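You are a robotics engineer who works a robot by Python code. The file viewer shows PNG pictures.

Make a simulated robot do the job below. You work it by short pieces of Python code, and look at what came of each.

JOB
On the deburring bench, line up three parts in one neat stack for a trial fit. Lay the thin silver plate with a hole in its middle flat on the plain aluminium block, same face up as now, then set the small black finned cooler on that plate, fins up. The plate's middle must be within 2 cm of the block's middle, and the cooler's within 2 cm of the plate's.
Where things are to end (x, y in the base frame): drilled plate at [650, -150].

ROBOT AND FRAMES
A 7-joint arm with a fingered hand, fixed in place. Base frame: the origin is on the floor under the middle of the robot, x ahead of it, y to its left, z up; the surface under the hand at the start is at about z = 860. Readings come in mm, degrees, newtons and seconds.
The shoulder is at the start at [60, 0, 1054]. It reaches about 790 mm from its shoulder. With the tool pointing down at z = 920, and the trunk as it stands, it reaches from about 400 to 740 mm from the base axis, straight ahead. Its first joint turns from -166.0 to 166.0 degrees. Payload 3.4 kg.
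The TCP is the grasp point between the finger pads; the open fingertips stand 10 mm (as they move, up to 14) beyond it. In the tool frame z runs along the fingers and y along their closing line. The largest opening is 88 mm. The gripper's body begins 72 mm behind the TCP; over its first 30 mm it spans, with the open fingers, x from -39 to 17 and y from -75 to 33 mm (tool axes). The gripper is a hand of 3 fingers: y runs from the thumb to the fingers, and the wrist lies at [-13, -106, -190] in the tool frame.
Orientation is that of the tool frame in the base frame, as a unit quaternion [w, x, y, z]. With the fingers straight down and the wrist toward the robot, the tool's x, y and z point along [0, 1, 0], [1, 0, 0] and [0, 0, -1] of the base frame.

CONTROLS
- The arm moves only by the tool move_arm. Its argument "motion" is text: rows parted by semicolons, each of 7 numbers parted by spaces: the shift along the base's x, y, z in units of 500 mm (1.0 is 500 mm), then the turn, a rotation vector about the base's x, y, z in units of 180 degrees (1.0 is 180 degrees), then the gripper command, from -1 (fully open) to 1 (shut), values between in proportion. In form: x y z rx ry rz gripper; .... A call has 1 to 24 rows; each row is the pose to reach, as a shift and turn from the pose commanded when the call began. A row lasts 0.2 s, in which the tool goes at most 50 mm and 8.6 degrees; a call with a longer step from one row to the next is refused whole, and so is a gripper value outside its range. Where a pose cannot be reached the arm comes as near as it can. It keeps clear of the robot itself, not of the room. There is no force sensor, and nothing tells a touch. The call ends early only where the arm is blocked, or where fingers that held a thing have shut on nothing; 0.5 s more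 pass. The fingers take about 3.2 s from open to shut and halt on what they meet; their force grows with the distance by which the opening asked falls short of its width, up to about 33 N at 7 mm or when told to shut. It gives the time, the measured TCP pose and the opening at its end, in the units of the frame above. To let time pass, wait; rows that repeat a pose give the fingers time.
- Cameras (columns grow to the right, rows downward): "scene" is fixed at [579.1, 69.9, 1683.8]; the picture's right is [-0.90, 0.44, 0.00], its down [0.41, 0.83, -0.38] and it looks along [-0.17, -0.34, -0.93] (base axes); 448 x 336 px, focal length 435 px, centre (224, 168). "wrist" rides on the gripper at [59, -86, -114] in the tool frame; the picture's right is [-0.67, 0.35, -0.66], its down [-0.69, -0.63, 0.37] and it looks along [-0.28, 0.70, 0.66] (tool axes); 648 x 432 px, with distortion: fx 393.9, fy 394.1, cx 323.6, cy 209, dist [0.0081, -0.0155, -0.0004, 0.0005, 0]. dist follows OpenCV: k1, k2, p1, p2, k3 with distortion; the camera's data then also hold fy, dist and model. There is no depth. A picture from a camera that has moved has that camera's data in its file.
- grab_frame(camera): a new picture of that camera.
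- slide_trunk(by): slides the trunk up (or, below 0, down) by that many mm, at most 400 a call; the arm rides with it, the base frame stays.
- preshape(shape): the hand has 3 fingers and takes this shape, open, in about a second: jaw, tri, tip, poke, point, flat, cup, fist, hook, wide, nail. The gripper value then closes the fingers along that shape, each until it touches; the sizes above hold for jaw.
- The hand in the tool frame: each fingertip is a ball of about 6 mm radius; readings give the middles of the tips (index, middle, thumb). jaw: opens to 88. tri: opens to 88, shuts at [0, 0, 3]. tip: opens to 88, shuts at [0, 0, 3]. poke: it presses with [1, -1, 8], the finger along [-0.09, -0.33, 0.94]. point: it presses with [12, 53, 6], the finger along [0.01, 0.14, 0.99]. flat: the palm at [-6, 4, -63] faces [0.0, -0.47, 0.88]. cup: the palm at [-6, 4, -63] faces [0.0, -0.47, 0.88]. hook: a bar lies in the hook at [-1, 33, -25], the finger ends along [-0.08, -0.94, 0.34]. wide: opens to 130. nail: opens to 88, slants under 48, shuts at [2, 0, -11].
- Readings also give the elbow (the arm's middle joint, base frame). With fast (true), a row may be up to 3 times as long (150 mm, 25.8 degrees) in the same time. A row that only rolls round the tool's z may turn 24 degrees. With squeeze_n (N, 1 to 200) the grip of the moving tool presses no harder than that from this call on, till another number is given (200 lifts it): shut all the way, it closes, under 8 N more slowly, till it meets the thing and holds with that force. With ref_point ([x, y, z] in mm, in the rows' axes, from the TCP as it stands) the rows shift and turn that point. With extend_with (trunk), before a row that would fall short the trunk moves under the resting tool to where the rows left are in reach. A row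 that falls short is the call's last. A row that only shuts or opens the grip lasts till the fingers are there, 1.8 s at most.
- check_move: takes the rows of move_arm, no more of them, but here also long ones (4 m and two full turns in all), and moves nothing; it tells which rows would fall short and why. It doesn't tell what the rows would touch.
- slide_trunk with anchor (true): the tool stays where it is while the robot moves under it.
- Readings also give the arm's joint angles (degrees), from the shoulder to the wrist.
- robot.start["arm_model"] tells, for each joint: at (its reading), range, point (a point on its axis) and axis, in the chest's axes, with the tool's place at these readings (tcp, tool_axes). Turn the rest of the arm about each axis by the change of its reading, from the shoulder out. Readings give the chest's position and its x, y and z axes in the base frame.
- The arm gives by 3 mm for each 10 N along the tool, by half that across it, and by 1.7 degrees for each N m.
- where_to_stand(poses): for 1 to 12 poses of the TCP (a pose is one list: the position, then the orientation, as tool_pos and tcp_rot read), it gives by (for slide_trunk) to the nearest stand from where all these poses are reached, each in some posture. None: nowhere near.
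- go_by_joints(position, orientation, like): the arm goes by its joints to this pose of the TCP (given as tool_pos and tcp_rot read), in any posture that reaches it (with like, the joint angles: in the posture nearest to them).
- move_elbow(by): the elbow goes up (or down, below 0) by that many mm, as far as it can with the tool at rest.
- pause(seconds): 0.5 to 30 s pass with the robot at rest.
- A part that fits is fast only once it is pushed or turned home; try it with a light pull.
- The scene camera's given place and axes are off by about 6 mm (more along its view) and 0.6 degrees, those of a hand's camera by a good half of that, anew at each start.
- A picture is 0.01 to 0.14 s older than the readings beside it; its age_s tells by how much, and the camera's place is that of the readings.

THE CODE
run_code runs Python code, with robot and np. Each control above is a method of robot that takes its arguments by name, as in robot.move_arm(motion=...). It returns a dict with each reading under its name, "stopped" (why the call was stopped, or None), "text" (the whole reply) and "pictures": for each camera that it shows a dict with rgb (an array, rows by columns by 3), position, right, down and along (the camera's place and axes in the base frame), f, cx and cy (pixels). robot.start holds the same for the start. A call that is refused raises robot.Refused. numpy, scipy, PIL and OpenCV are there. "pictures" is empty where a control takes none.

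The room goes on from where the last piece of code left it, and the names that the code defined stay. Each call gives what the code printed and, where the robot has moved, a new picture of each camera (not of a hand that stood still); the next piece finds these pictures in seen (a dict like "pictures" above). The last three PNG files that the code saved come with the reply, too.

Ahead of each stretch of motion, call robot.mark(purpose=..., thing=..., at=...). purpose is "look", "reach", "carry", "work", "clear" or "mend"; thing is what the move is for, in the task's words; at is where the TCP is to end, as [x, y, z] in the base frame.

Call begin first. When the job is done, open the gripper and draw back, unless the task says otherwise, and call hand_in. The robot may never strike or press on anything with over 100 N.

Request:
begin()

```text
The code runs in /workdir/runs/start0.
time: 0.0
tool_pos: [270.6, -251.0, 1152.2]
tcp_rot: [0.0, 0.708, 0.707, 0.0]
finger_gap: 87.5
shape: jaw
fingertips: [[4.6, 48.9, 1.9], [-8.8, 50.0, 3.5], [0.0, -49.8, 0.5]]
joint angles: [46.5, -14.0, -18.0, 104.5, 30.0, 73.7, -69.3]
elbow: [29.0, 14.8, 1313.5]
trunk travel left (down, up): [-527.0, 63.0]
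chest position: [-1.5, 0.6, 1053.2]
chest axes: [[1.0, -0.0004, 0.0008], [0.0004, 1.0, -0.0002], [-0.0008, 0.0002, 1.0]]
at 0 s; pictures: scene, wrist
```

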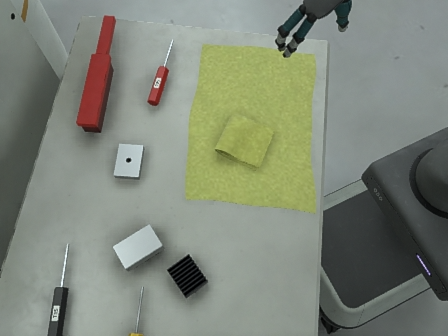

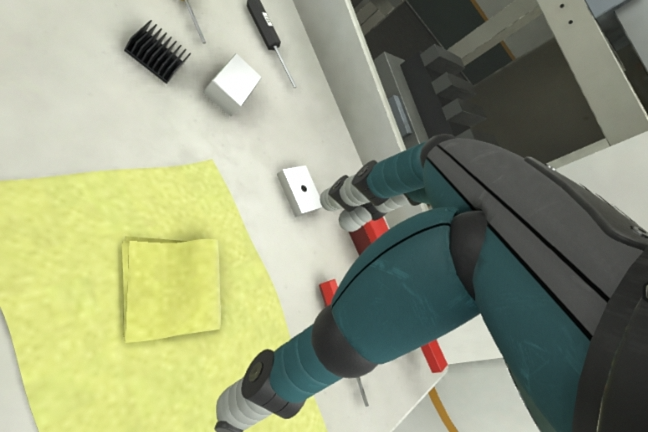

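```python
from PIL import Image
import cv2
S=robot.start
print(S.keys())
for k,v in S['pictures'].items():
    print(k,{a:b for a,b in v.items() if a!='rgb'})
print(S['arm_model'])
sc=S['pictures']['scene']; wr=S['pictures']['wrist']
def crop(p,box,s,name):
    im=Image.fromarray(p['rgb'] if isinstance(p,dict) else p).crop(box); im=im.resize((im.width*s,im.height*s),Image.BICUBIC); im.save(name)
crop(sc,(90,130,230,310),6,'a.png')
crop(wr,(110,0,350,230),4,'b.png')
crop(sc,(0,0,448,336),3,'c.png')
```

```text
dict_keys(['stopped', 'text', 'time', 'tool_pos', 'tcp_rot', 'finger_gap', 'shape', 'fingertips', 'joint angles', 'elbow', 'trunk travel left (down, up)', 'chest position', 'chest axes', 'pictures', 'arm_model'])
scene {'position': array([ 579.1,   69.9, 1683.8]), 'right': array([-0.8992,  0.4375,  0.    ]), 'down': array([ 0.405 ,  0.8324, -0.3782]), 'along': array([-0.1655, -0.3401, -0.9257]), 'f': 435.3, 'cx': 224.0, 'cy': 168.0, 'age_s': 0.036}
wrist {'position': array([ 184.5, -192.1, 1266. ]), 'right': array([ 0.3465, -0.6701,  0.6564]), 'down': array([-0.6293, -0.6851, -0.3671]), 'along': array([ 0.6958, -0.2858, -0.659 ]), 'f': 393.9, 'cx': 323.6, 'cy': 209.0, 'fy': 394.1, 'dist': array([ 0.0081, -0.0155, -0.0004,  0.0005,  0.    ]), 'model': 'radial', 'age_s': 0.039}
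{'at': [46.55, -14.01, -18.01, 104.49, 29.98, 73.72, -69.34], 'range': [[-164.0, 164.0], [-84.0, 118.0], [-147.0, 147.0], [2.0, 147.0], [-164.0, 164.0], [-115.0, 115.0], [-172.0, 172.0]], 'point': [[60.7, -0.2, -153.2], [60.8, -0.3, 0.3], [47.9, 13.5, 76.1], [31.8, 15.2, 260.9], [73.4, -75.8, 293.0], [166.1, -265.6, 288.6], [208.1, -265.6, 232.7]], 'axis': [[-0.0008, 0.0002, -1.0], [0.726, 0.6877, -0.0004], [-0.1657, 0.1755, 0.9704], [0.8968, 0.4362, 0.0742], [0.4387, -0.8984, -0.0206], [0.748, 0.3524, 0.5625], [0.6011, -0.0002, -0.7992]], 'slides': [False, False, False, False, False, False, False], 'tcp': [271.8, -252.9, 98.7], 'tool_axes': [[0.0005, 1.0, 0.0002], [1.0, -0.0005, -0.0009], [-0.0009, 0.0002, -1.0]]}
at 0 s; pictures: a.png, b.png, c.png
```

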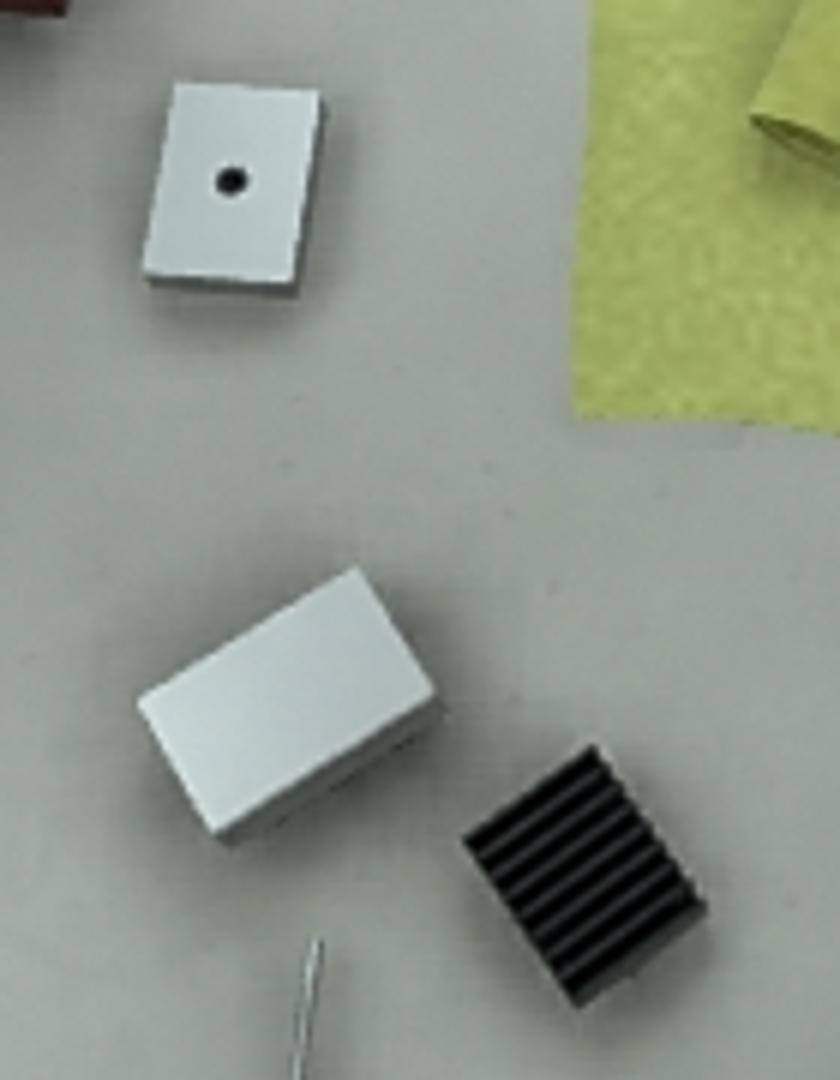

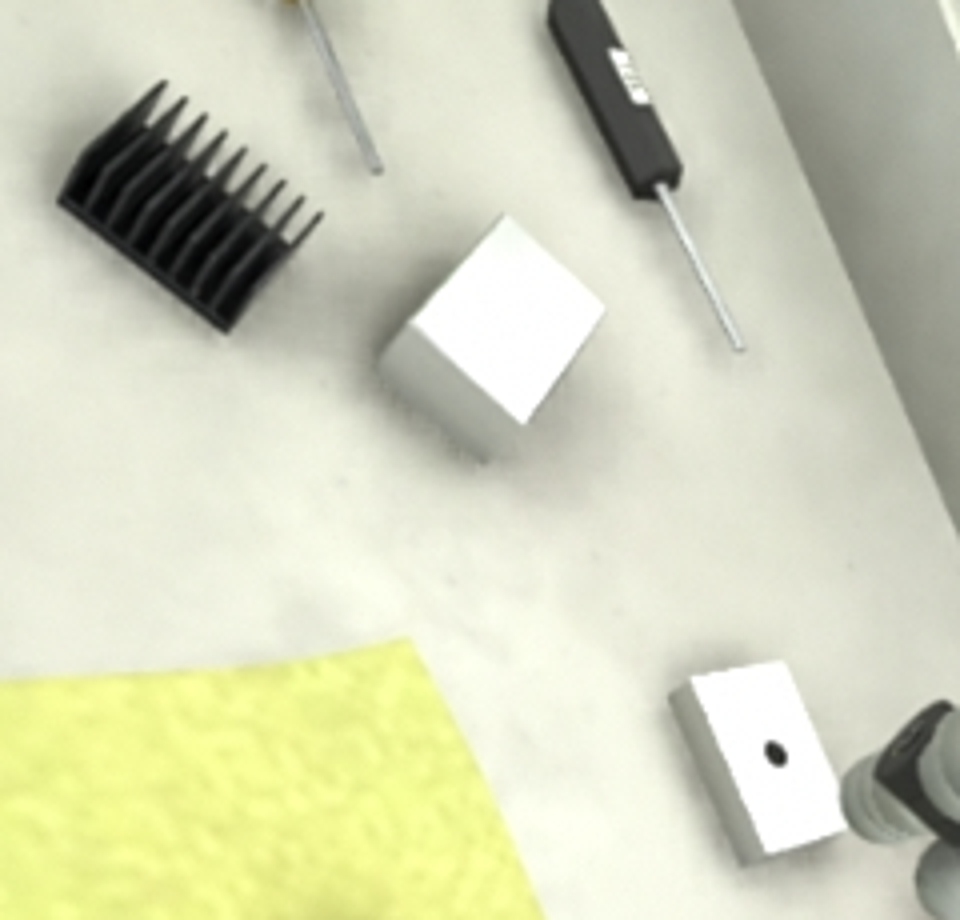

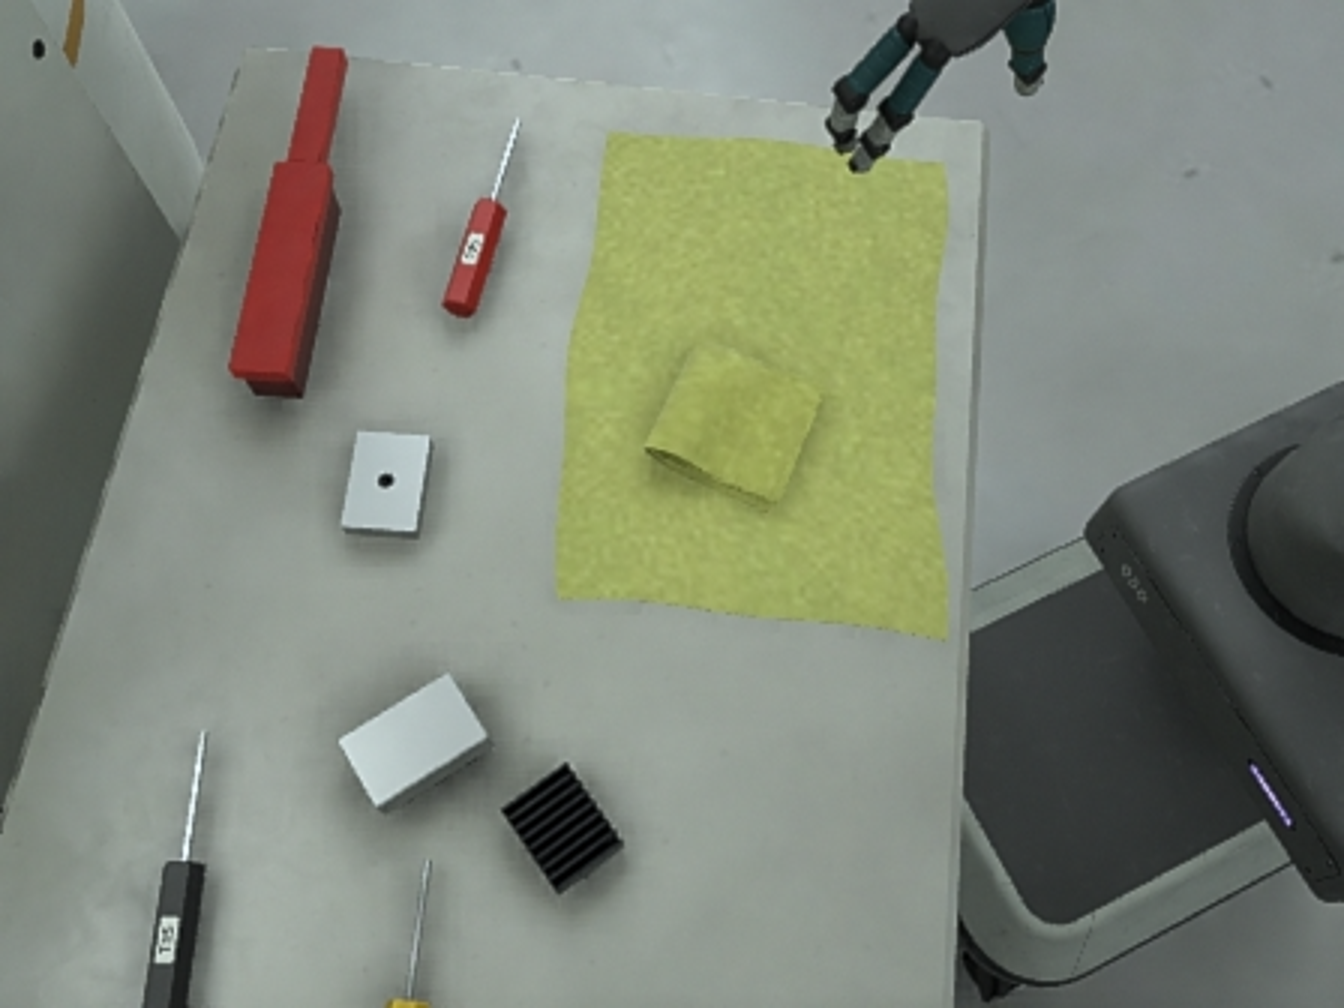

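```python
np.set_printoptions(precision=1,suppress=True)
def ray(p,u,v):
    fy=p.get('fy',p['f'])
    if 'dist' in p:
        K=np.array([[p['f'],0,p['cx']],[0,fy,p['cy']],[0,0,1]])
        x,y=cv2.undistortPoints(np.array([[[u,v]]],float),K,np.array(p['dist']))[0,0]
    else: x,y=(u-p['cx'])/p['f'],(v-p['cy'])/fy
    d=np.array(p['along'])+x*np.array(p['right'])+y*np.array(p['down'])
    return np.array(p['position'],float),d/np.linalg.norm(d)
def onz(p,u,v,z):
    o,d=ray(p,u,v); return o+d*(z-o[2])/d[2]
def tri(obs):
    A=np.zeros((3,3));b=np.zeros(3);R=[ray(*o) for o in obs]
    for o,d in R:
        M=np.eye(3)-np.outer(d,d);A+=M;b+=M@o
    X=np.linalg.solve(A,b)
    return X,[round(float(np.linalg.norm(np.cross(X-o,d))),1) for o,d in R]
def proj(p,X):
    D=np.atleast_2d(X)-p['position']
    c=np.stack([D@p['right'],D@p['down'],D@p['along']],1)
    K=np.array([[p['f'],0,p['cx']],[0,p.get('fy',p['f']),p['cy']],[0,0,1]])
    return cv2.projectPoints(c,np.zeros(3),np.zeros(3),K,np.array(p.get('dist',np.zeros(5)),float))[0][:,0]
a=lambda u,v:(90+u/6,130+v/6)
b=lambda u,v:(110+u/4,v/4)
pairs={'hole':(a(231,181),b(776,753)),
'pl1':(a(175,83),b(848,830)),'pl2':(a(320,91),b(765,853)),'pl3':(a(294,281),b(690,677)),'pl4':(a(144,274),b(783,660)),
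'bl1':(a(358,567),b(524,424)),'bl2':(a(436,692),b(413,322)),'bl3':(a(216,834),b(506,215)),'bl4':(a(137,704),b(606,308)),
'co1':(a(594,743),b(262,277)),'co2':(a(463,838),b(322,212)),'co3':(a(578,1003),b(165,80)),'co4':(a(706,903),b(79,158)),
'cloth':(a(574,417),b(410,638)),'sdtip':(a(317,940),b(378,172)),'sd2':((204/3,732/3),b(741,349))}
for k,(s,w) in pairs.items():
    print(k,*tri([(sc,*s),(wr,*w)]))
print(onz(wr,*b(228,335),860),onz(wr,*b(57,202),860),onz(wr,*b(378,365),860),onz(wr,*b(487,464),860),onz(wr,*b(669,697),860),onz(wr,*b(744,867),860))
```

```text
hole [ 600. -322.  876.] [4.2, 4.2]
pl1 [ 604.1 -365.5  871.5] [5.4, 5.4]
pl2 [ 560.6 -339.5  875.5] [4.8, 4.8]
pl3 [ 594.1 -278.8  877.3] [4.1, 4.1]
pl4 [ 638.  -303.5  876.6] [3.8, 3.8]
bl1 [ 611.2 -177.   888.3] [3.4, 3.4]
bl2 [ 604.4 -129.9  890. ] [3.2, 3.2]
bl3 [ 680.5 -119.5  890.1] [3.0, 3.0]
bl4 [ 688.1 -166.3  889.6] [3.4, 3.4]
co1 [567.1 -94.2 891.6] [3.4, 3.4]
co2 [614.1 -86.1 886.2] [3.7, 3.7]
co3 [602.9 -28.6 886.2] [2.4, 2.4]
co4 [556.3 -37.7 883. ] [3.4, 3.4]
cloth [ 528.9 -200.9  862.5] [3.6, 3.6]
sdtip [666.4 -80.3 872.1] [3.6, 3.6]
sd2 [ 764.1 -213.6  871.1] [4.5, 4.5]
[567.6 -92.1 860. ] [556.6 -34.  860. ] [ 607.4 -126.3  860. ] [ 611.8 -174.2  860. ] [ 594.3 -276.6  860. ] [ 560.2 -335.9  860. ]
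at 0 s; pictures: none, as the robot has not moved
```

```python
from scipy.spatial.transform import Rotation as Rot
def Rtool(yaw,lean=0):
    R0=np.array([[0,1,0],[1,0,0],[0,0,-1]],float).T
    return Rot.from_euler('z',yaw,degrees=True)*Rot.from_matrix(R0)*Rot.from_euler('y',lean,degrees=True)
def q(R):
    x=R.as_quat(); return [float(x[3]),float(x[0]),float(x[1]),float(x[2])]
def Rq(w): return Rot.from_quat([w[1],w[2],w[3],w[0]])
cmd={'p':np.array(S['tool_pos'],float),'R':Rq(S['tcp_rot'])}
def rows(L):
    out=[]
    for p,R,g in L:
        d=(np.array(p,float)-cmd['p'])/500; r=(R*cmd['R'].inv()).as_rotvec()/np.pi
        out.append(' '.join('%.5f'%v for v in [*d,*r,g]))
    return '; '.join(out)
L=[([600,-322,950],Rtool(-30),-1),([600,-322,875],Rtool(-30),-1),([600,-322,930],Rtool(-30),-1),([648,-148,935],Rtool(-82),-1),([648,-148,905],Rtool(-82),-1),([648,-148,950],Rtool(-82),-1),
([585,-62,950],Rtool(-79),-1),([585,-62,880],Rtool(-79),-1),([585,-62,950],Rtool(-79),-1),([648,-148,950],Rtool(8),-1),([648,-148,920],Rtool(8),-1)]
print(robot.check_move(motion=rows(L))['text'])
print(robot.where_to_stand(poses=[[*p,*q(R)] for p,R,g in L])['text'])
for nm,uv,z in [('red',(232/3,372/3),900),('red',(297/3,377/3),900),('redb',(302/3,397/3),860),('sd',(460/3,315/3),870)]: print(nm,onz(sc,*uv,z))
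```

```text
every row is in reach
fingertips at the last pose, as now bent (base frame): [[696.0, -138.0, 918.0], [699.0, -152.0, 917.0], [599.0, -157.0, 919.0]]
by: None
red [ 664.4 -435.   900. ]
red [ 626.1 -412.1  900. ]
redb [ 630.7 -420.2  860. ]
sd [ 506.1 -426.8  870. ]
at 0 s; pictures: scene, wrist
```

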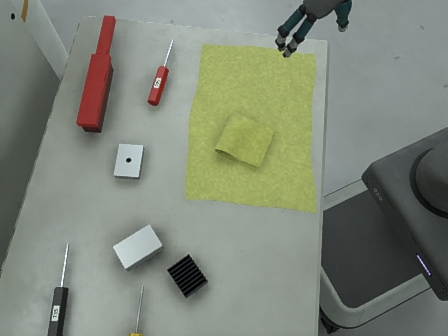

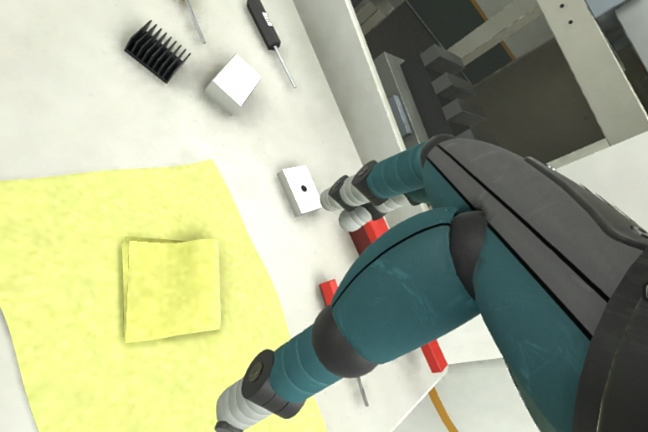

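```python
for p,R,g in L:
    w=np.array(p)+R.apply([-13,-106,-190])
    print(p,robot.where_to_stand(poses=[[*p,*q(R)]])['text'], np.linalg.norm(w-[60,0,1054]))
P=np.array(S['arm_model']['point']);print(np.linalg.norm(np.diff(P,axis=0),axis=1), np.linalg.norm(P[3]-P[1]),np.linalg.norm(P[5]-P[3]))
for dx in (0,5,10,20):
    L2=L[:3]+[([648+dx,-148,935],Rtool(-82),-1),([648+dx,-148,905],Rtool(-82),-1),([648+dx,-148,950],Rtool(-82),-1)]
    print(dx,robot.check_move(motion=rows(L2))['text'])
```

```text
[600, -322, 950] by: 0.0 530.1327913412268
[600, -322, 875] by: 0.0 523.2263147580029
[600, -322, 930] by: 0.0 527.2577893736998
[648, -148, 935] by: None 566.6311912165264
[648, -148, 905] by: None 563.6585019845436
[648, -148, 950] by: None 568.7054658252018
[585, -62, 950] by: 0.0 501.03774724250155
[585, -62, 880] by: 0.0 493.8611385418384
[585, -62, 950] by: 0.0 501.03774724250155
[648, -148, 950] by: 0.0 522.791611193857
[648, -148, 920] by: 0.0 518.7013290272822
[153.5  78.1 185.5 105.1 211.3  69.9] 262.66634729253 312.49387193991504
0 every row is in reach
fingertips at the last pose, as now bent (base frame): [[660.0, -197.0, 948.0], [646.0, -200.0, 947.0], [641.0, -100.0, 949.0]]
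5 every row is in reach
fingertips at the last pose, as now bent (base frame): [[665.0, -197.0, 948.0], [651.0, -200.0, 947.0], [646.0, -100.0, 949.0]]
10 would fall short: row 6 (row 6: the arm is stretched; short by 12.0 mm and 0.0 degrees; the last pose is in reach with the trunk moved by 50.0 mm; with extend_with the robot looks for a place from which the rows are in reach)
fingertips at the last pose, as now bent (base frame): [[670.0, -197.0, 948.0], [656.0, -200.0, 947.0], [651.0, -100.0, 949.0]]
20 would fall short: row 4, 5, 6 (row 4: the arm is stretched; short by 16.0 mm and 4.0 degrees; no clear posture reaches the last pose from here; it does with the tool turned by [4.0, -30.0, 0.0] degrees about the base axes; with extend_with the robot looks for a place from which the rows are in reach)
fingertips at the last pose, as now bent (base frame): [[680.0, -197.0, 948.0], [666.0, -200.0, 947.0], [661.0, -100.0, 949.0]]
at 0 s; pictures: scene, wrist
```

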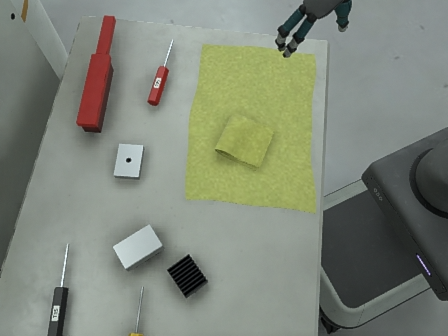

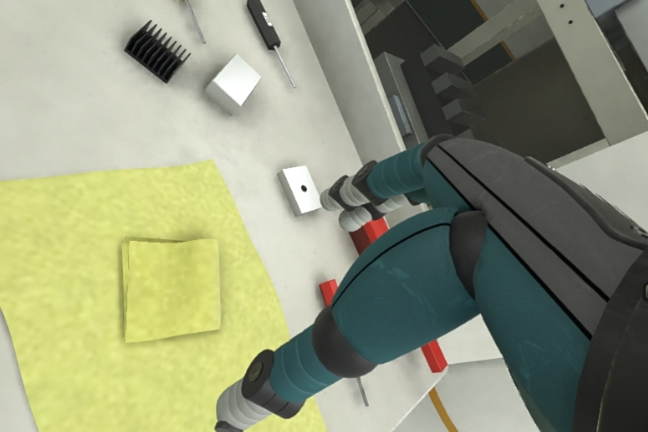

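```python
from scipy.spatial.transform import Slerp
print(robot.where_to_stand(poses=[[648,-148,z,*q(Rtool(-82,5))] for z in (905,950)])['text'])
cmd['g']=-1.0
G=lambda mm:1-2*mm/88
def go(L,**kw):
    r=robot.move_arm(motion=rows(L),**kw)
    cmd['p']=np.array(L[-1][0],float);cmd['R']=L[-1][1];cmd['g']=L[-1][2]
    print(r['text']); return r
def ease(t): return 0.5*t+0.5*(t*t*(3-2*t))
def bez(P,t):
    P=[np.array(p,float) for p in P]
    while len(P)>1: P=[(1-t)*P[i]+t*P[i+1] for i in range(len(P)-1)]
    return P[0]
def path(pts,R1,g1,n,rw=(0,1),gw=(0,1),R0=None,g0=None):
    R0=cmd['R'] if R0 is None else R0; g0=cmd['g'] if g0 is None else g0
    sl=Slerp([0,1],Rot.concatenate([R0,R1]));out=[]
    for i in range(1,n+1):
        t=ease(i/n); w=lambda ab:float(np.clip((t-ab[0])/(ab[1]-ab[0]),0,1))
        out.append((bez(pts,t),sl(w(rw)),g0+(g1-g0)*w(gw)))
    return out
def steps(L):
    p=[cmd['p']]+[l[0] for l in L];R=[cmd['R']]+[l[1] for l in L]
    return max(np.linalg.norm(np.diff(p,axis=0),axis=1)),max(np.degrees((R[i+1]*R[i].inv()).magnitude()) for i in range(len(L)))
T=[599,-322,935]
L=path([cmd['p'],[560,-314,1040],T],Rtool(-29.5,5),G(72),13)
print(steps(L),robot.check_move(motion=rows(L))['text'])
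robot.mark(purpose='reach',thing='thin silver plate with a hole',at=[599,-322,875])
r1=go(L)
```

```text
by: None
(np.float64(44.03914140000152), np.float64(2.865032406260798)) every row is in reach
fingertips at the last pose, as now bent (base frame): [[644.0, -343.0, 934.0], [639.0, -356.0, 932.0], [556.0, -299.0, 934.0]]
time: 3.0
tool_pos: [599.0, -322.6, 936.1]
tcp_rot: [-0.023, 0.862, 0.504, 0.036]
finger_gap: 72.9
shape: jaw
fingertips: [[5.1, 41.4, 3.3], [-8.9, 42.1, 3.2], [0.1, -42.1, 3.1]]
joint angles: [26.3, 50.5, -15.0, 59.8, 29.5, 36.5, -19.7]
elbow: [252.1, -107.8, 1193.5]
joints allow a turn about the tool's z of: [60.0, -40.0]
trunk travel left (down, up): [-527.0, 63.0]
chest position: [-0.0, -0.5, 1053.6]
chest axes: [[1.0, 0.0, -0.0001], [0.0, 1.0, 0.0], [0.0001, 0.0, 1.0]]
at 3 s; pictures: scene, wrist
```

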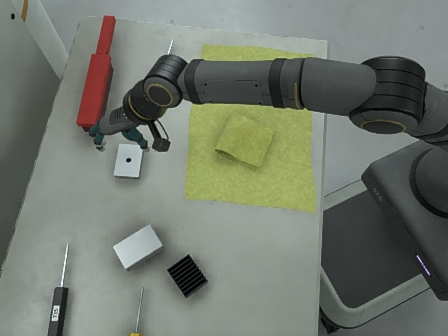

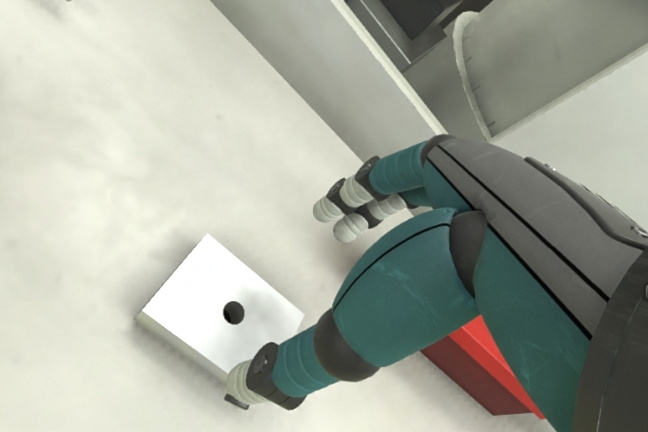

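```python
w1=seen['wrist'];s1=seen['scene']
crop(w1,(120,180,380,420),4,'a.png')
crop(s1,(80,110,180,190),10,'b.png')
def tips(r): return np.array(r['tool_pos'])+Rq(r['tcp_rot']).apply(np.array(r['fingertips']))
print(tips(r1)); print((proj(w1,tips(r1))-[120,180])*4); print((proj(s1,tips(r1))-[80,110])*10)
print(proj(sc,tips(S))*3,proj(wr,tips(S)))
crop(wr,(265,155,375,240),9,'c.png')
for lean in (0,5,8,12,16):
    print(lean,[robot.where_to_stand(poses=[[648,-148,z,*q(Rtool(-82,lean))]])['text'] for z in (905,950)], np.linalg.norm(np.array([648,-148,935])+Rtool(-82,lean).apply([-13,-106,-190])-[60,0,1054]))
for dx in (0,10,20,30):
    L2=[([600,-322,875],Rtool(-30,5),-1),([600,-322,930],Rtool(-30,5),-1)]+[([648+dx,-148,z],Rtool(-82,5),-1) for z in (935,905,950)]
    print(dx,robot.check_move(motion=rows(L2))['text'])
```

```text
[[ 637.7 -338.2  933.1]
 [ 631.5 -350.7  932. ]
 [ 562.5 -301.6  933.2]]
[[840.1 113.9]
 [922.  191.6]
 [525.8 826.5]]
[[218.4 410.6]
 [228.4 346.2]
 [660.2 410.4]]
[[ 864.5  166.2]
 [ 849.1  148.9]
 [1031.2   87.3]] [[339.  197.9]
 [355.7 216.9]
 [246.4 408.5]]
0 ['by: None', 'by: None'] 566.6311912165264
5 ['by: None', 'by: None'] 550.4233202067556
8 ['by: 0.0', 'by: 0.0'] 540.7206525507806
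12 ['by: 0.0', 'by: 0.0'] 527.8684850534879
16 ['by: 0.0', 'by: 0.0'] 515.1791920974874
0 every row is in reach
fingertips at the last pose, as now bent (base frame): [[659.0, -191.0, 948.0], [646.0, -192.0, 947.0], [643.0, -108.0, 947.0]]
10 every row is in reach
fingertips at the last pose, as now bent (base frame): [[669.0, -191.0, 948.0], [656.0, -192.0, 947.0], [653.0, -108.0, 947.0]]
20 every row is in reach
fingertips at the last pose, as now bent (base frame): [[679.0, -191.0, 948.0], [666.0, -192.0, 947.0], [663.0, -108.0, 947.0]]
30 would fall short: row 3, 5 (row 3: the arm is stretched; short by 7.0 mm and 2.0 degrees; no clear posture reaches the last pose from here; it does with the tool turned by [2.0, -15.0, 0.0] degrees about the base axes; with extend_with the robot looks for a place from which the rows are in reach)
fingertips at the last pose, as now bent (base frame): [[689.0, -191.0, 948.0], [676.0, -192.0, 947.0], [673.0, -108.0, 947.0]]
at 3 s; pictures: scene, wrist, a.png, b.png, c.png
```

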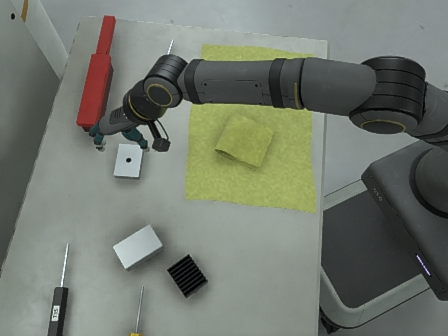

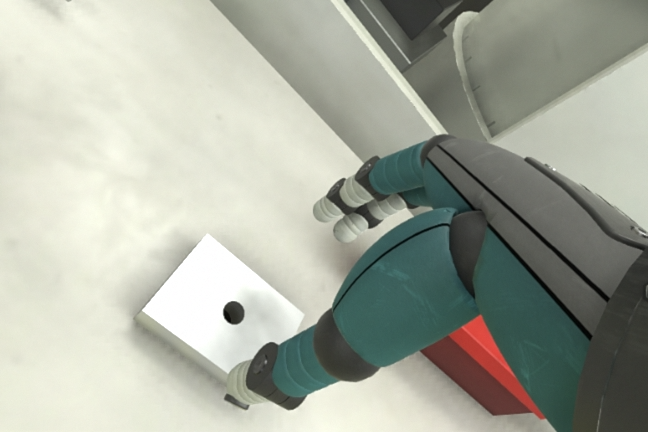

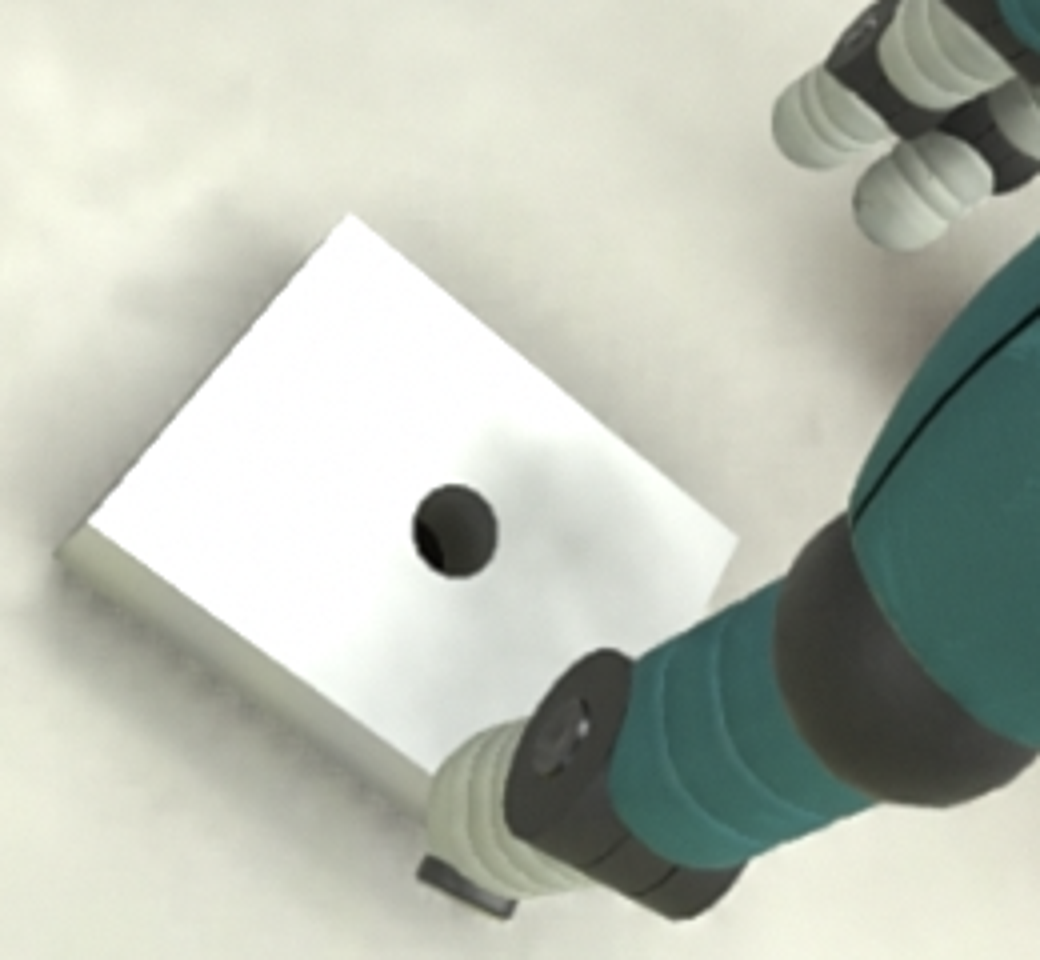

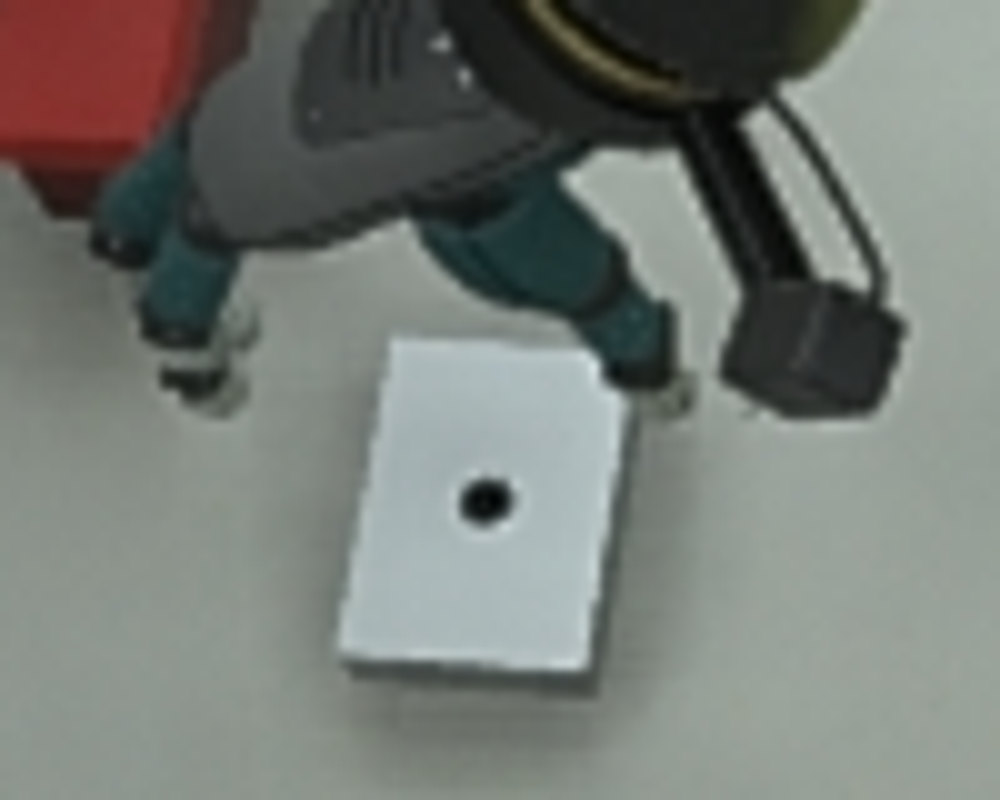

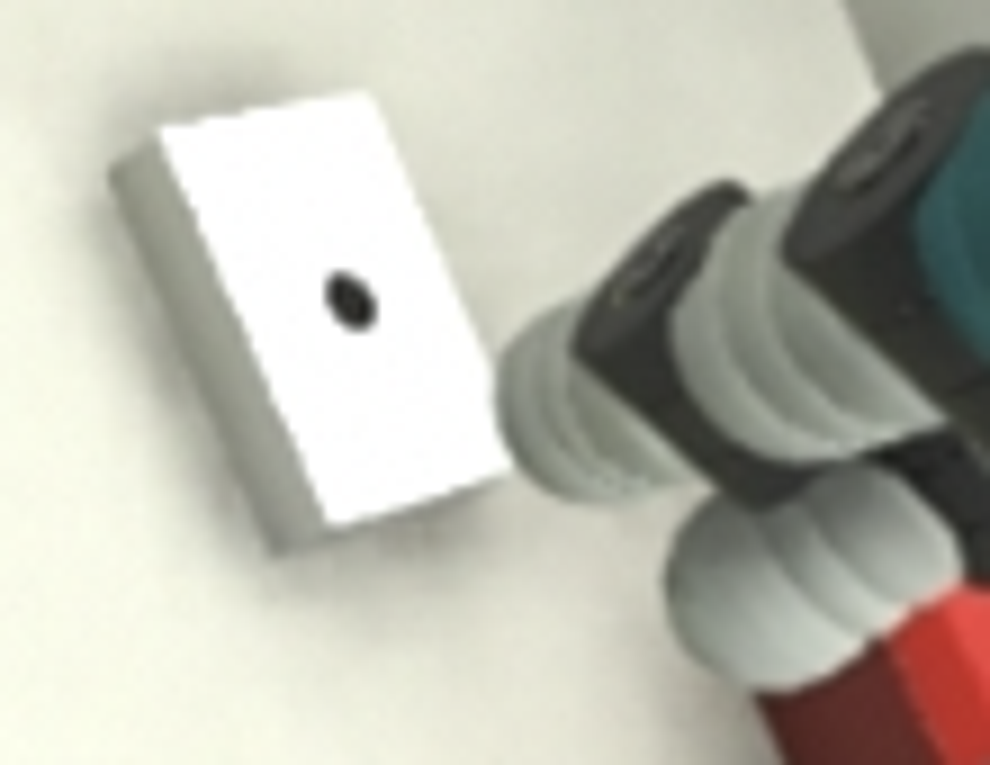

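```python
from scipy.optimize import least_squares
c1=lambda u,v:(120+u/4,180+v/4); c9=lambda u,v:(265+u/9,155+v/9); c10=lambda u,v:(80+u/10,110+v/10)
# obs: (pic, kind, obj, (sx,sy,top), uv, sigma)
OB=[]
def add(p,obj,pt,uv,s=0.5): OB.append((p,obj,pt,uv,s))
for pt,s_,w_ in [((0,0,1),a(231,181),c9(351,301)),((-1,-1,1),a(175,83),c9(516,468)),((-1,1,1),a(320,91),c9(331,527)),((1,1,1),a(294,281),c9(159,129)),((1,-1,1),a(144,274),c9(369,91))]:
    add(sc,'pl',pt,s_);add(wr,'pl',pt,w_)
add(wr,'pl',(1,1,0),c9(108,172));add(wr,'pl',(-1,1,0),c9(275,558));add(sc,'pl',(1,1,0),a(298,298));add(sc,'pl',(1,-1,0),a(150,290),.8)
for pt,uv in [((0,0,1),(455,531)),((1,1,1),(88,521)),((1,-1,1),(350,212)),((-1,-1,1),(738,540)),((1,1,0),(54,553))]: add(w1,'pl',pt,c1(*uv),.7)
for k,pt in [('bl1',(-1,-1,1)),('bl2',(-1,1,1)),('bl3',(1,1,1)),('bl4',(1,-1,1))]:
    add(sc,'bl',pt,pairs[k][0]);add(wr,'bl',pt,pairs[k][1])
add(wr,'bl',(-1,1,0),b(378,365),1);add(wr,'bl',(-1,-1,0),b(487,464),1);add(sc,'bl',(1,1,0),a(228,848),1);add(sc,'bl',(-1,1,0),a(442,714),1)
for k,pt,s in [('co1',(-1,-1,1),3),('co2',(1,-1,1),.7),('co3',(1,1,1),.7),('co4',(-1,1,1),1.5)]:
    add(sc,'co',pt,pairs[k][0],.7);add(wr,'co',pt,pairs[k][1],s)
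add(wr,'co',(-1,-1,0),b(228,335),.7);add(wr,'co',(-1,1,0),b(57,202),.7)
t1=tips(r1);t0=tips(S)
for i,uv in enumerate([(820,122),(903,200),(510,815)]): add(w1,None,t1[i],c1(*uv),4)
for i,uv in enumerate([(215,388),(228,325),(665,390)]): add(s1,None,t1[i],c10(*uv),.8)
add(sc,None,t0[0],(862/3,160/3),1.2);add(sc,None,t0[2],(1028/3,83/3),1.2)
def fix(p,x):
    e=x[0:6] if 'dist' not in p else x[6:12]
    M=np.array([p['right'],p['down'],p['along']]).T
    M2=M@Rot.from_rotvec(np.radians(e[3:])).as_matrix()
    o=dict(p);o['position']=p['position']+M@e[:3];o['right'],o['down'],o['along']=M2.T;return o
IDX={'pl':13,'bl':19,'co':25}
def pt3(x,obj,pt):
    if obj is None: return np.array(pt)
    cx,cy,an,l,w,h=x[IDX[obj]:IDX[obj]+6];c,s=np.cos(np.radians(an)),np.sin(np.radians(an))
    return np.array([cx+c*pt[0]*l/2-s*pt[1]*w/2,cy+s*pt[0]*l/2+c*pt[1]*w/2,x[12]+pt[2]*h])
def res(x):
    r=[(proj(fix(p,x),pt3(x,o,pt))[0]-uv)/s for p,o,pt,uv,s in OB]
    return np.concatenate(r+[x[:12]/np.array([4,4,7,.4,.4,.4,2.2,2.2,3.5,.25,.25,.25]),[(x[12]-860)/5]])
x0=np.array([0]*12+[860, 600,-322,61,70,50,14, 646,-148,8,77,47,30, 585,-62,10,48,58,26],float)
def solve(x0):
    f=least_squares(res,x0,loss='soft_l1');sd=np.sqrt(np.diag(np.linalg.inv(f.jac.T@f.jac)));x=f.x
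    with np.printoptions(precision=2): print('cams',x[:12],'cost',f.cost,len(f.fun))
    print('table',x[12],sd[12])
    for k,i in IDX.items(): print(k,x[i:i+6],sd[i:i+6])
    print(f.fun);return x
X=solve(x0)
```

```text
cams [-0.62  0.49 -3.17 -0.26  0.1   0.07  0.7  -0.58 -1.99 -0.14  0.37 -0.16] cost 13.51259540905737 111
table 859.994336341892 2.2673416295793234
pl [ 601.6 -322.6   59.7   70.1   50.1   14.6] [0.7 1.1 0.3 0.6 0.6 0.7]
bl [ 649.6 -147.9    7.6   78.1   47.7   27.3] [1.2 1.1 0.4 0.8 0.6 1. ]
co [588.3 -60.8  11.   48.7  59.   23. ] [1.4 1.2 0.7 1.3 0.8 1.5]
[ 0.6  0.1 -0.2  0.3  0.4 -0.2  3.3 -0.4  0.4  0.4  0.2 -0.1 -1.   0.8
  0.2  0.3 -0.8 -0.5 -0.4  0.8 -0.2 -0.8  0.2  0.1  0.3  0.2  0.4 -0.4
  0.1  0.   0.2  0.2 -0.2  0.8  0.1 -0.6 -0.6 -0.4 -0.1 -0.2  0.5 -0.9
 -0.3  0.1 -0.1  0.2 -1.3  0.3 -0.2  0.   0.  -0.1 -0.3  0.7 -0.7  0.8
 -0.5 -0.2  0.4  0.1  0.7 -0.6  0.2  0.1 -0.4  1.2  0.2  0.5  0.5  0.5
 -0.5 -0.3 -0.7 -0.2  0.6 -0.6  0.7 -0.8  0.  -0.4  0.3 -0.2  0.2 -0.4
  0.1 -0.5 -0.   0.2  0.4  0.3 -0.   0.1 -0.8 -0.1  0.1  0.1  0.1 -0.4
 -0.2  0.1 -0.5 -0.7  0.2  0.2  0.3 -0.3 -0.6 -0.6  1.5 -0.6 -0. ]
at 3 s; pictures: none, as the robot has not moved
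```

```python
robot.mark(purpose='reach',thing='thin silver plate with a hole',at=[601.8,-322,874])
L=path([cmd['p'],[601.8,-322,900],[601.8,-322,873.8]],Rtool(-30.3,5),G(72),5)
r2=go(L)
print(tips(r2))
w2=r2['pictures']['wrist']
def overlay(p,x,objs,box,s,name,extra=None):
    im=np.array(Image.fromarray(p['rgb']).crop(box).resize(((box[2]-box[0])*s,(box[3]-box[1])*s),Image.BICUBIC))
    pf=fix(p,x)
    Pts=[pt3(x,o,(i,j,k)) for o in objs for i,j in [(1,1),(1,-1),(-1,-1),(-1,1),(0,0)] for k in (0,1)]+list(extra if extra is not None else [])
    for n,P in enumerate(Pts):
        u=(proj(pf,P)[0]-box[:2])*s
        cv2.circle(im,(int(u[0]),int(u[1])),4,(255,0,0) if n%2 else (0,0,255),1)
    Image.fromarray(im).save(name)
overlay(w2,X,['pl'],(150,160,420,420),4,'a.png')
```

```text
time: 4.5
tool_pos: [600.1, -323.4, 873.0]
tcp_rot: [-0.023, 0.867, 0.497, 0.035]
finger_gap: 72.9
shape: jaw
fingertips: [[5.1, 41.4, 3.3], [-8.9, 42.1, 3.2], [0.1, -42.1, 3.1]]
joint angles: [27.3, 56.0, -12.3, 61.8, 31.1, 28.7, -21.9]
elbow: [265.0, -115.5, 1171.9]
joints allow a turn about the tool's z of: [60.0, -40.0]
trunk travel left (down, up): [-527.0, 63.0]
chest position: [-0.1, -0.5, 1053.6]
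chest axes: [[1.0, 0.0, 0.0], [0.0, 1.0, 0.0], [0.0, 0.0, 1.0]]
[[ 638.5 -339.7  869.9]
 [ 632.1 -352.1  868.9]
 [ 563.9 -301.8  870.1]]
Traceback (most recent call last):
  File "code8", line 6, in <module>
    w2=r2['pictures']['wrist']
       ~~~~~~~~~~~~~~^^^^^^^^^
KeyError: 'wrist'
at 4 s; pictures: scene, wrist
```

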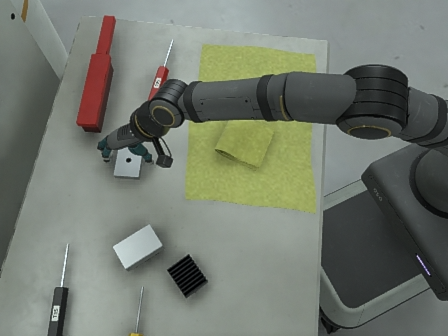

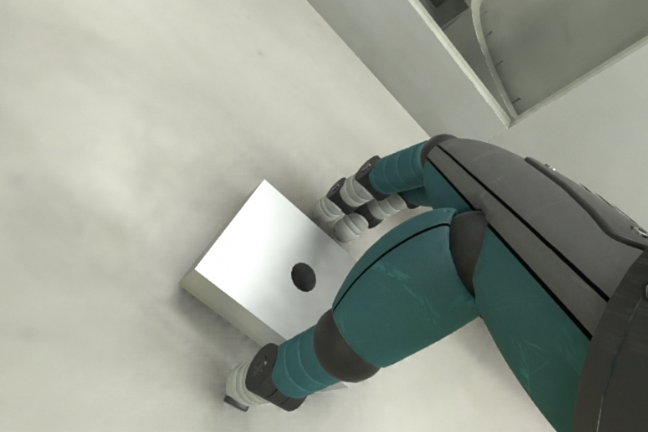

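```python
w2=seen['wrist']
def overlay(p,x,objs,box,s,name,extra=None):
    im=np.array(Image.fromarray(p['rgb']).crop(box).resize(((box[2]-box[0])*s,(box[3]-box[1])*s),Image.BICUBIC))
    pf=fix(p,x)
    Pts=[pt3(x,o,(i,j,k)) for o in objs for i,j in [(1,1),(1,-1),(-1,-1),(-1,1),(0,0)] for k in (0,1)]+list(extra if extra is not None else [])
    for n,P in enumerate(Pts):
        u=(proj(pf,P)[0]-box[:2])*s
        cv2.circle(im,(int(u[0]),int(u[1])),4,(255,0,0) if n%2 else (0,0,255),1)
    Image.fromarray(im).save(name)
overlay(w2,X,['pl'],(150,160,420,420),4,'a.png')
print(w2['position'],np.array(r2['tool_pos'])+Rq(r2['tcp_rot']).apply([59,-86,-114]))
```

```text
[ 551.9 -238.8  991.7] [ 551.3 -237.7  992. ]
at 4 s; pictures: a.png
```

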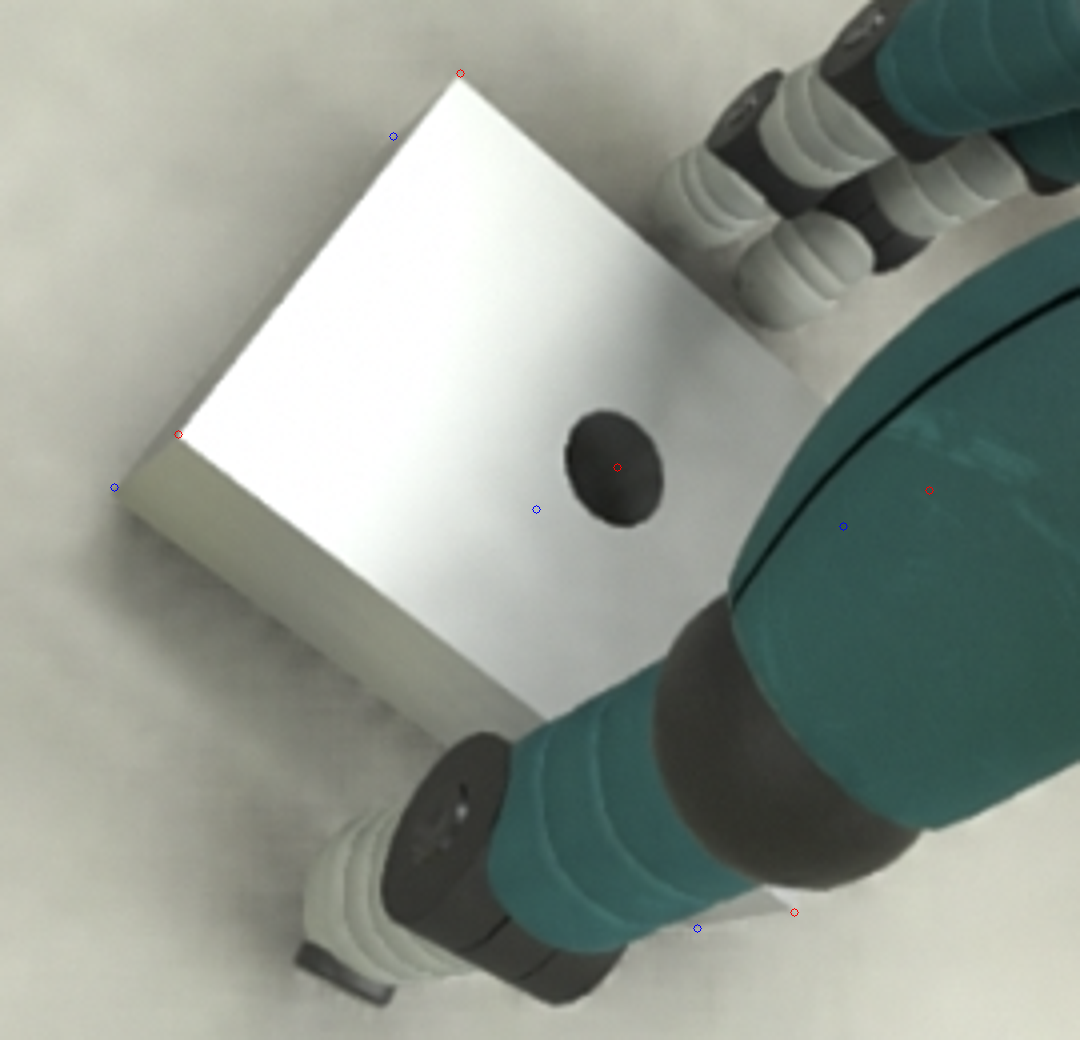

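```python
c2=lambda u,v:(150+u/4,160+v/4)
for pt,uv in [((0,0,1),(614,468)),((1,1,1),(180,436)),((1,-1,1),(459,75)),((-1,1,1),(795,909)),((1,1,0),(116,490))]: add(w2,'pl',pt,c2(*uv),.7)
X=solve(X)
r3=go([(cmd['p'],cmd['R'],1.0)],squeeze_n=20)
print(tips(r3))
```

```text
cams [-0.6   0.58 -3.32 -0.26  0.1   0.06  0.73 -0.7  -2.22 -0.17  0.36 -0.18] cost 14.471214036780388 121
table 859.5829737450883 1.7407844743055234
pl [ 601.6 -322.7   59.8   70.1   50.    14.8] [0.7 1.  0.2 0.4 0.4 0.5]
bl [ 649.6 -147.9    7.6   78.1   47.7   27.4] [1.1 1.1 0.4 0.8 0.6 0.9]
co [588.3 -60.8  11.   48.7  59.1  23.1] [1.3 1.2 0.7 1.2 0.7 1.4]
[ 0.6  0.  -0.2  0.3  0.4 -0.2  3.2 -0.6  0.3  0.3  0.4 -0.1 -1.   0.7
  0.2  0.3 -0.6 -0.4 -0.6  0.7 -0.3 -0.6  0.2  0.2  0.3  0.2  0.5 -0.3
  0.1 -0.1  0.7  0.3 -0.5  1.1 -0.1 -0.9 -0.2 -0.2 -0.1 -0.2  0.5 -0.9
 -0.3  0.1 -0.1  0.2 -1.3  0.3 -0.2 -0.   0.1 -0.1 -0.3  0.7 -0.7  0.8
 -0.5 -0.2  0.4  0.1  0.7 -0.6  0.2  0.1 -0.4  1.2  0.2  0.5  0.5  0.5
 -0.5 -0.3 -0.7 -0.2  0.6 -0.6  0.7 -0.8 -0.  -0.4  0.3 -0.1  0.2 -0.4
  0.1 -0.5 -0.   0.1  0.4  0.2 -0.   0.1 -0.8 -0.1  0.1  0.1  0.1 -0.4
  0.9 -0.  -0.1  0.  -0.1 -0.1 -0.3  0.4 -0.2 -0.4 -0.2  0.1 -0.5 -0.6
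  0.2  0.2  0.3 -0.3 -0.6 -0.7  1.4 -0.7 -0.1]
time: 6.6
tool_pos: [600.1, -323.2, 872.8]
tcp_rot: [-0.023, 0.867, 0.497, 0.035]
finger_gap: 41.0
shape: jaw
fingertips: [[5.3, 25.1, 2.8], [-8.7, 25.5, 3.3], [-0.4, -32.6, 3.0]]
joint angles: [27.3, 56.0, -12.3, 61.8, 31.1, 28.7, -21.9]
elbow: [265.0, -115.5, 1171.9]
joints allow a turn about the tool's z of: [60.0, -40.0]
trunk travel left (down, up): [-527.0, 63.0]
chest position: [-0.0, -0.6, 1053.6]
chest axes: [[1.0, 0.0, -0.0001], [0.0, 1.0, 0.0001], [0.0001, -0.0001, 1.0]]
[[ 624.5 -331.1  870.3]
 [ 617.8 -343.3  868.7]
 [ 571.9 -306.9  869.9]]
at 7 s; pictures: scene, wrist
```

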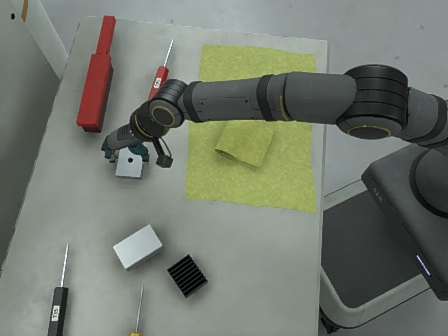

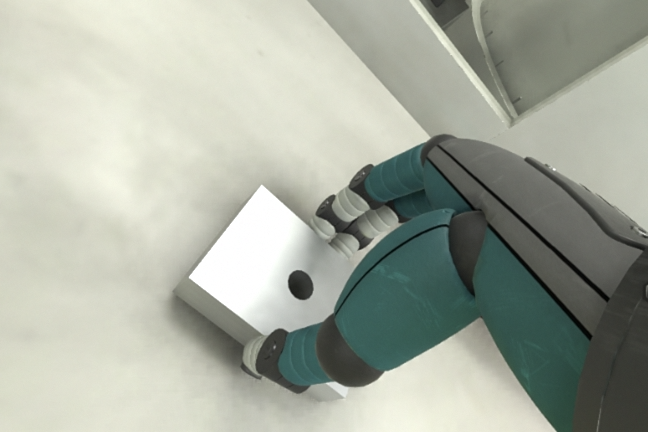

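```python
w3=seen['wrist'];crop(w3,(150,160,420,420),4,'a.png')
```

```text
at 7 s; pictures: a.png
```

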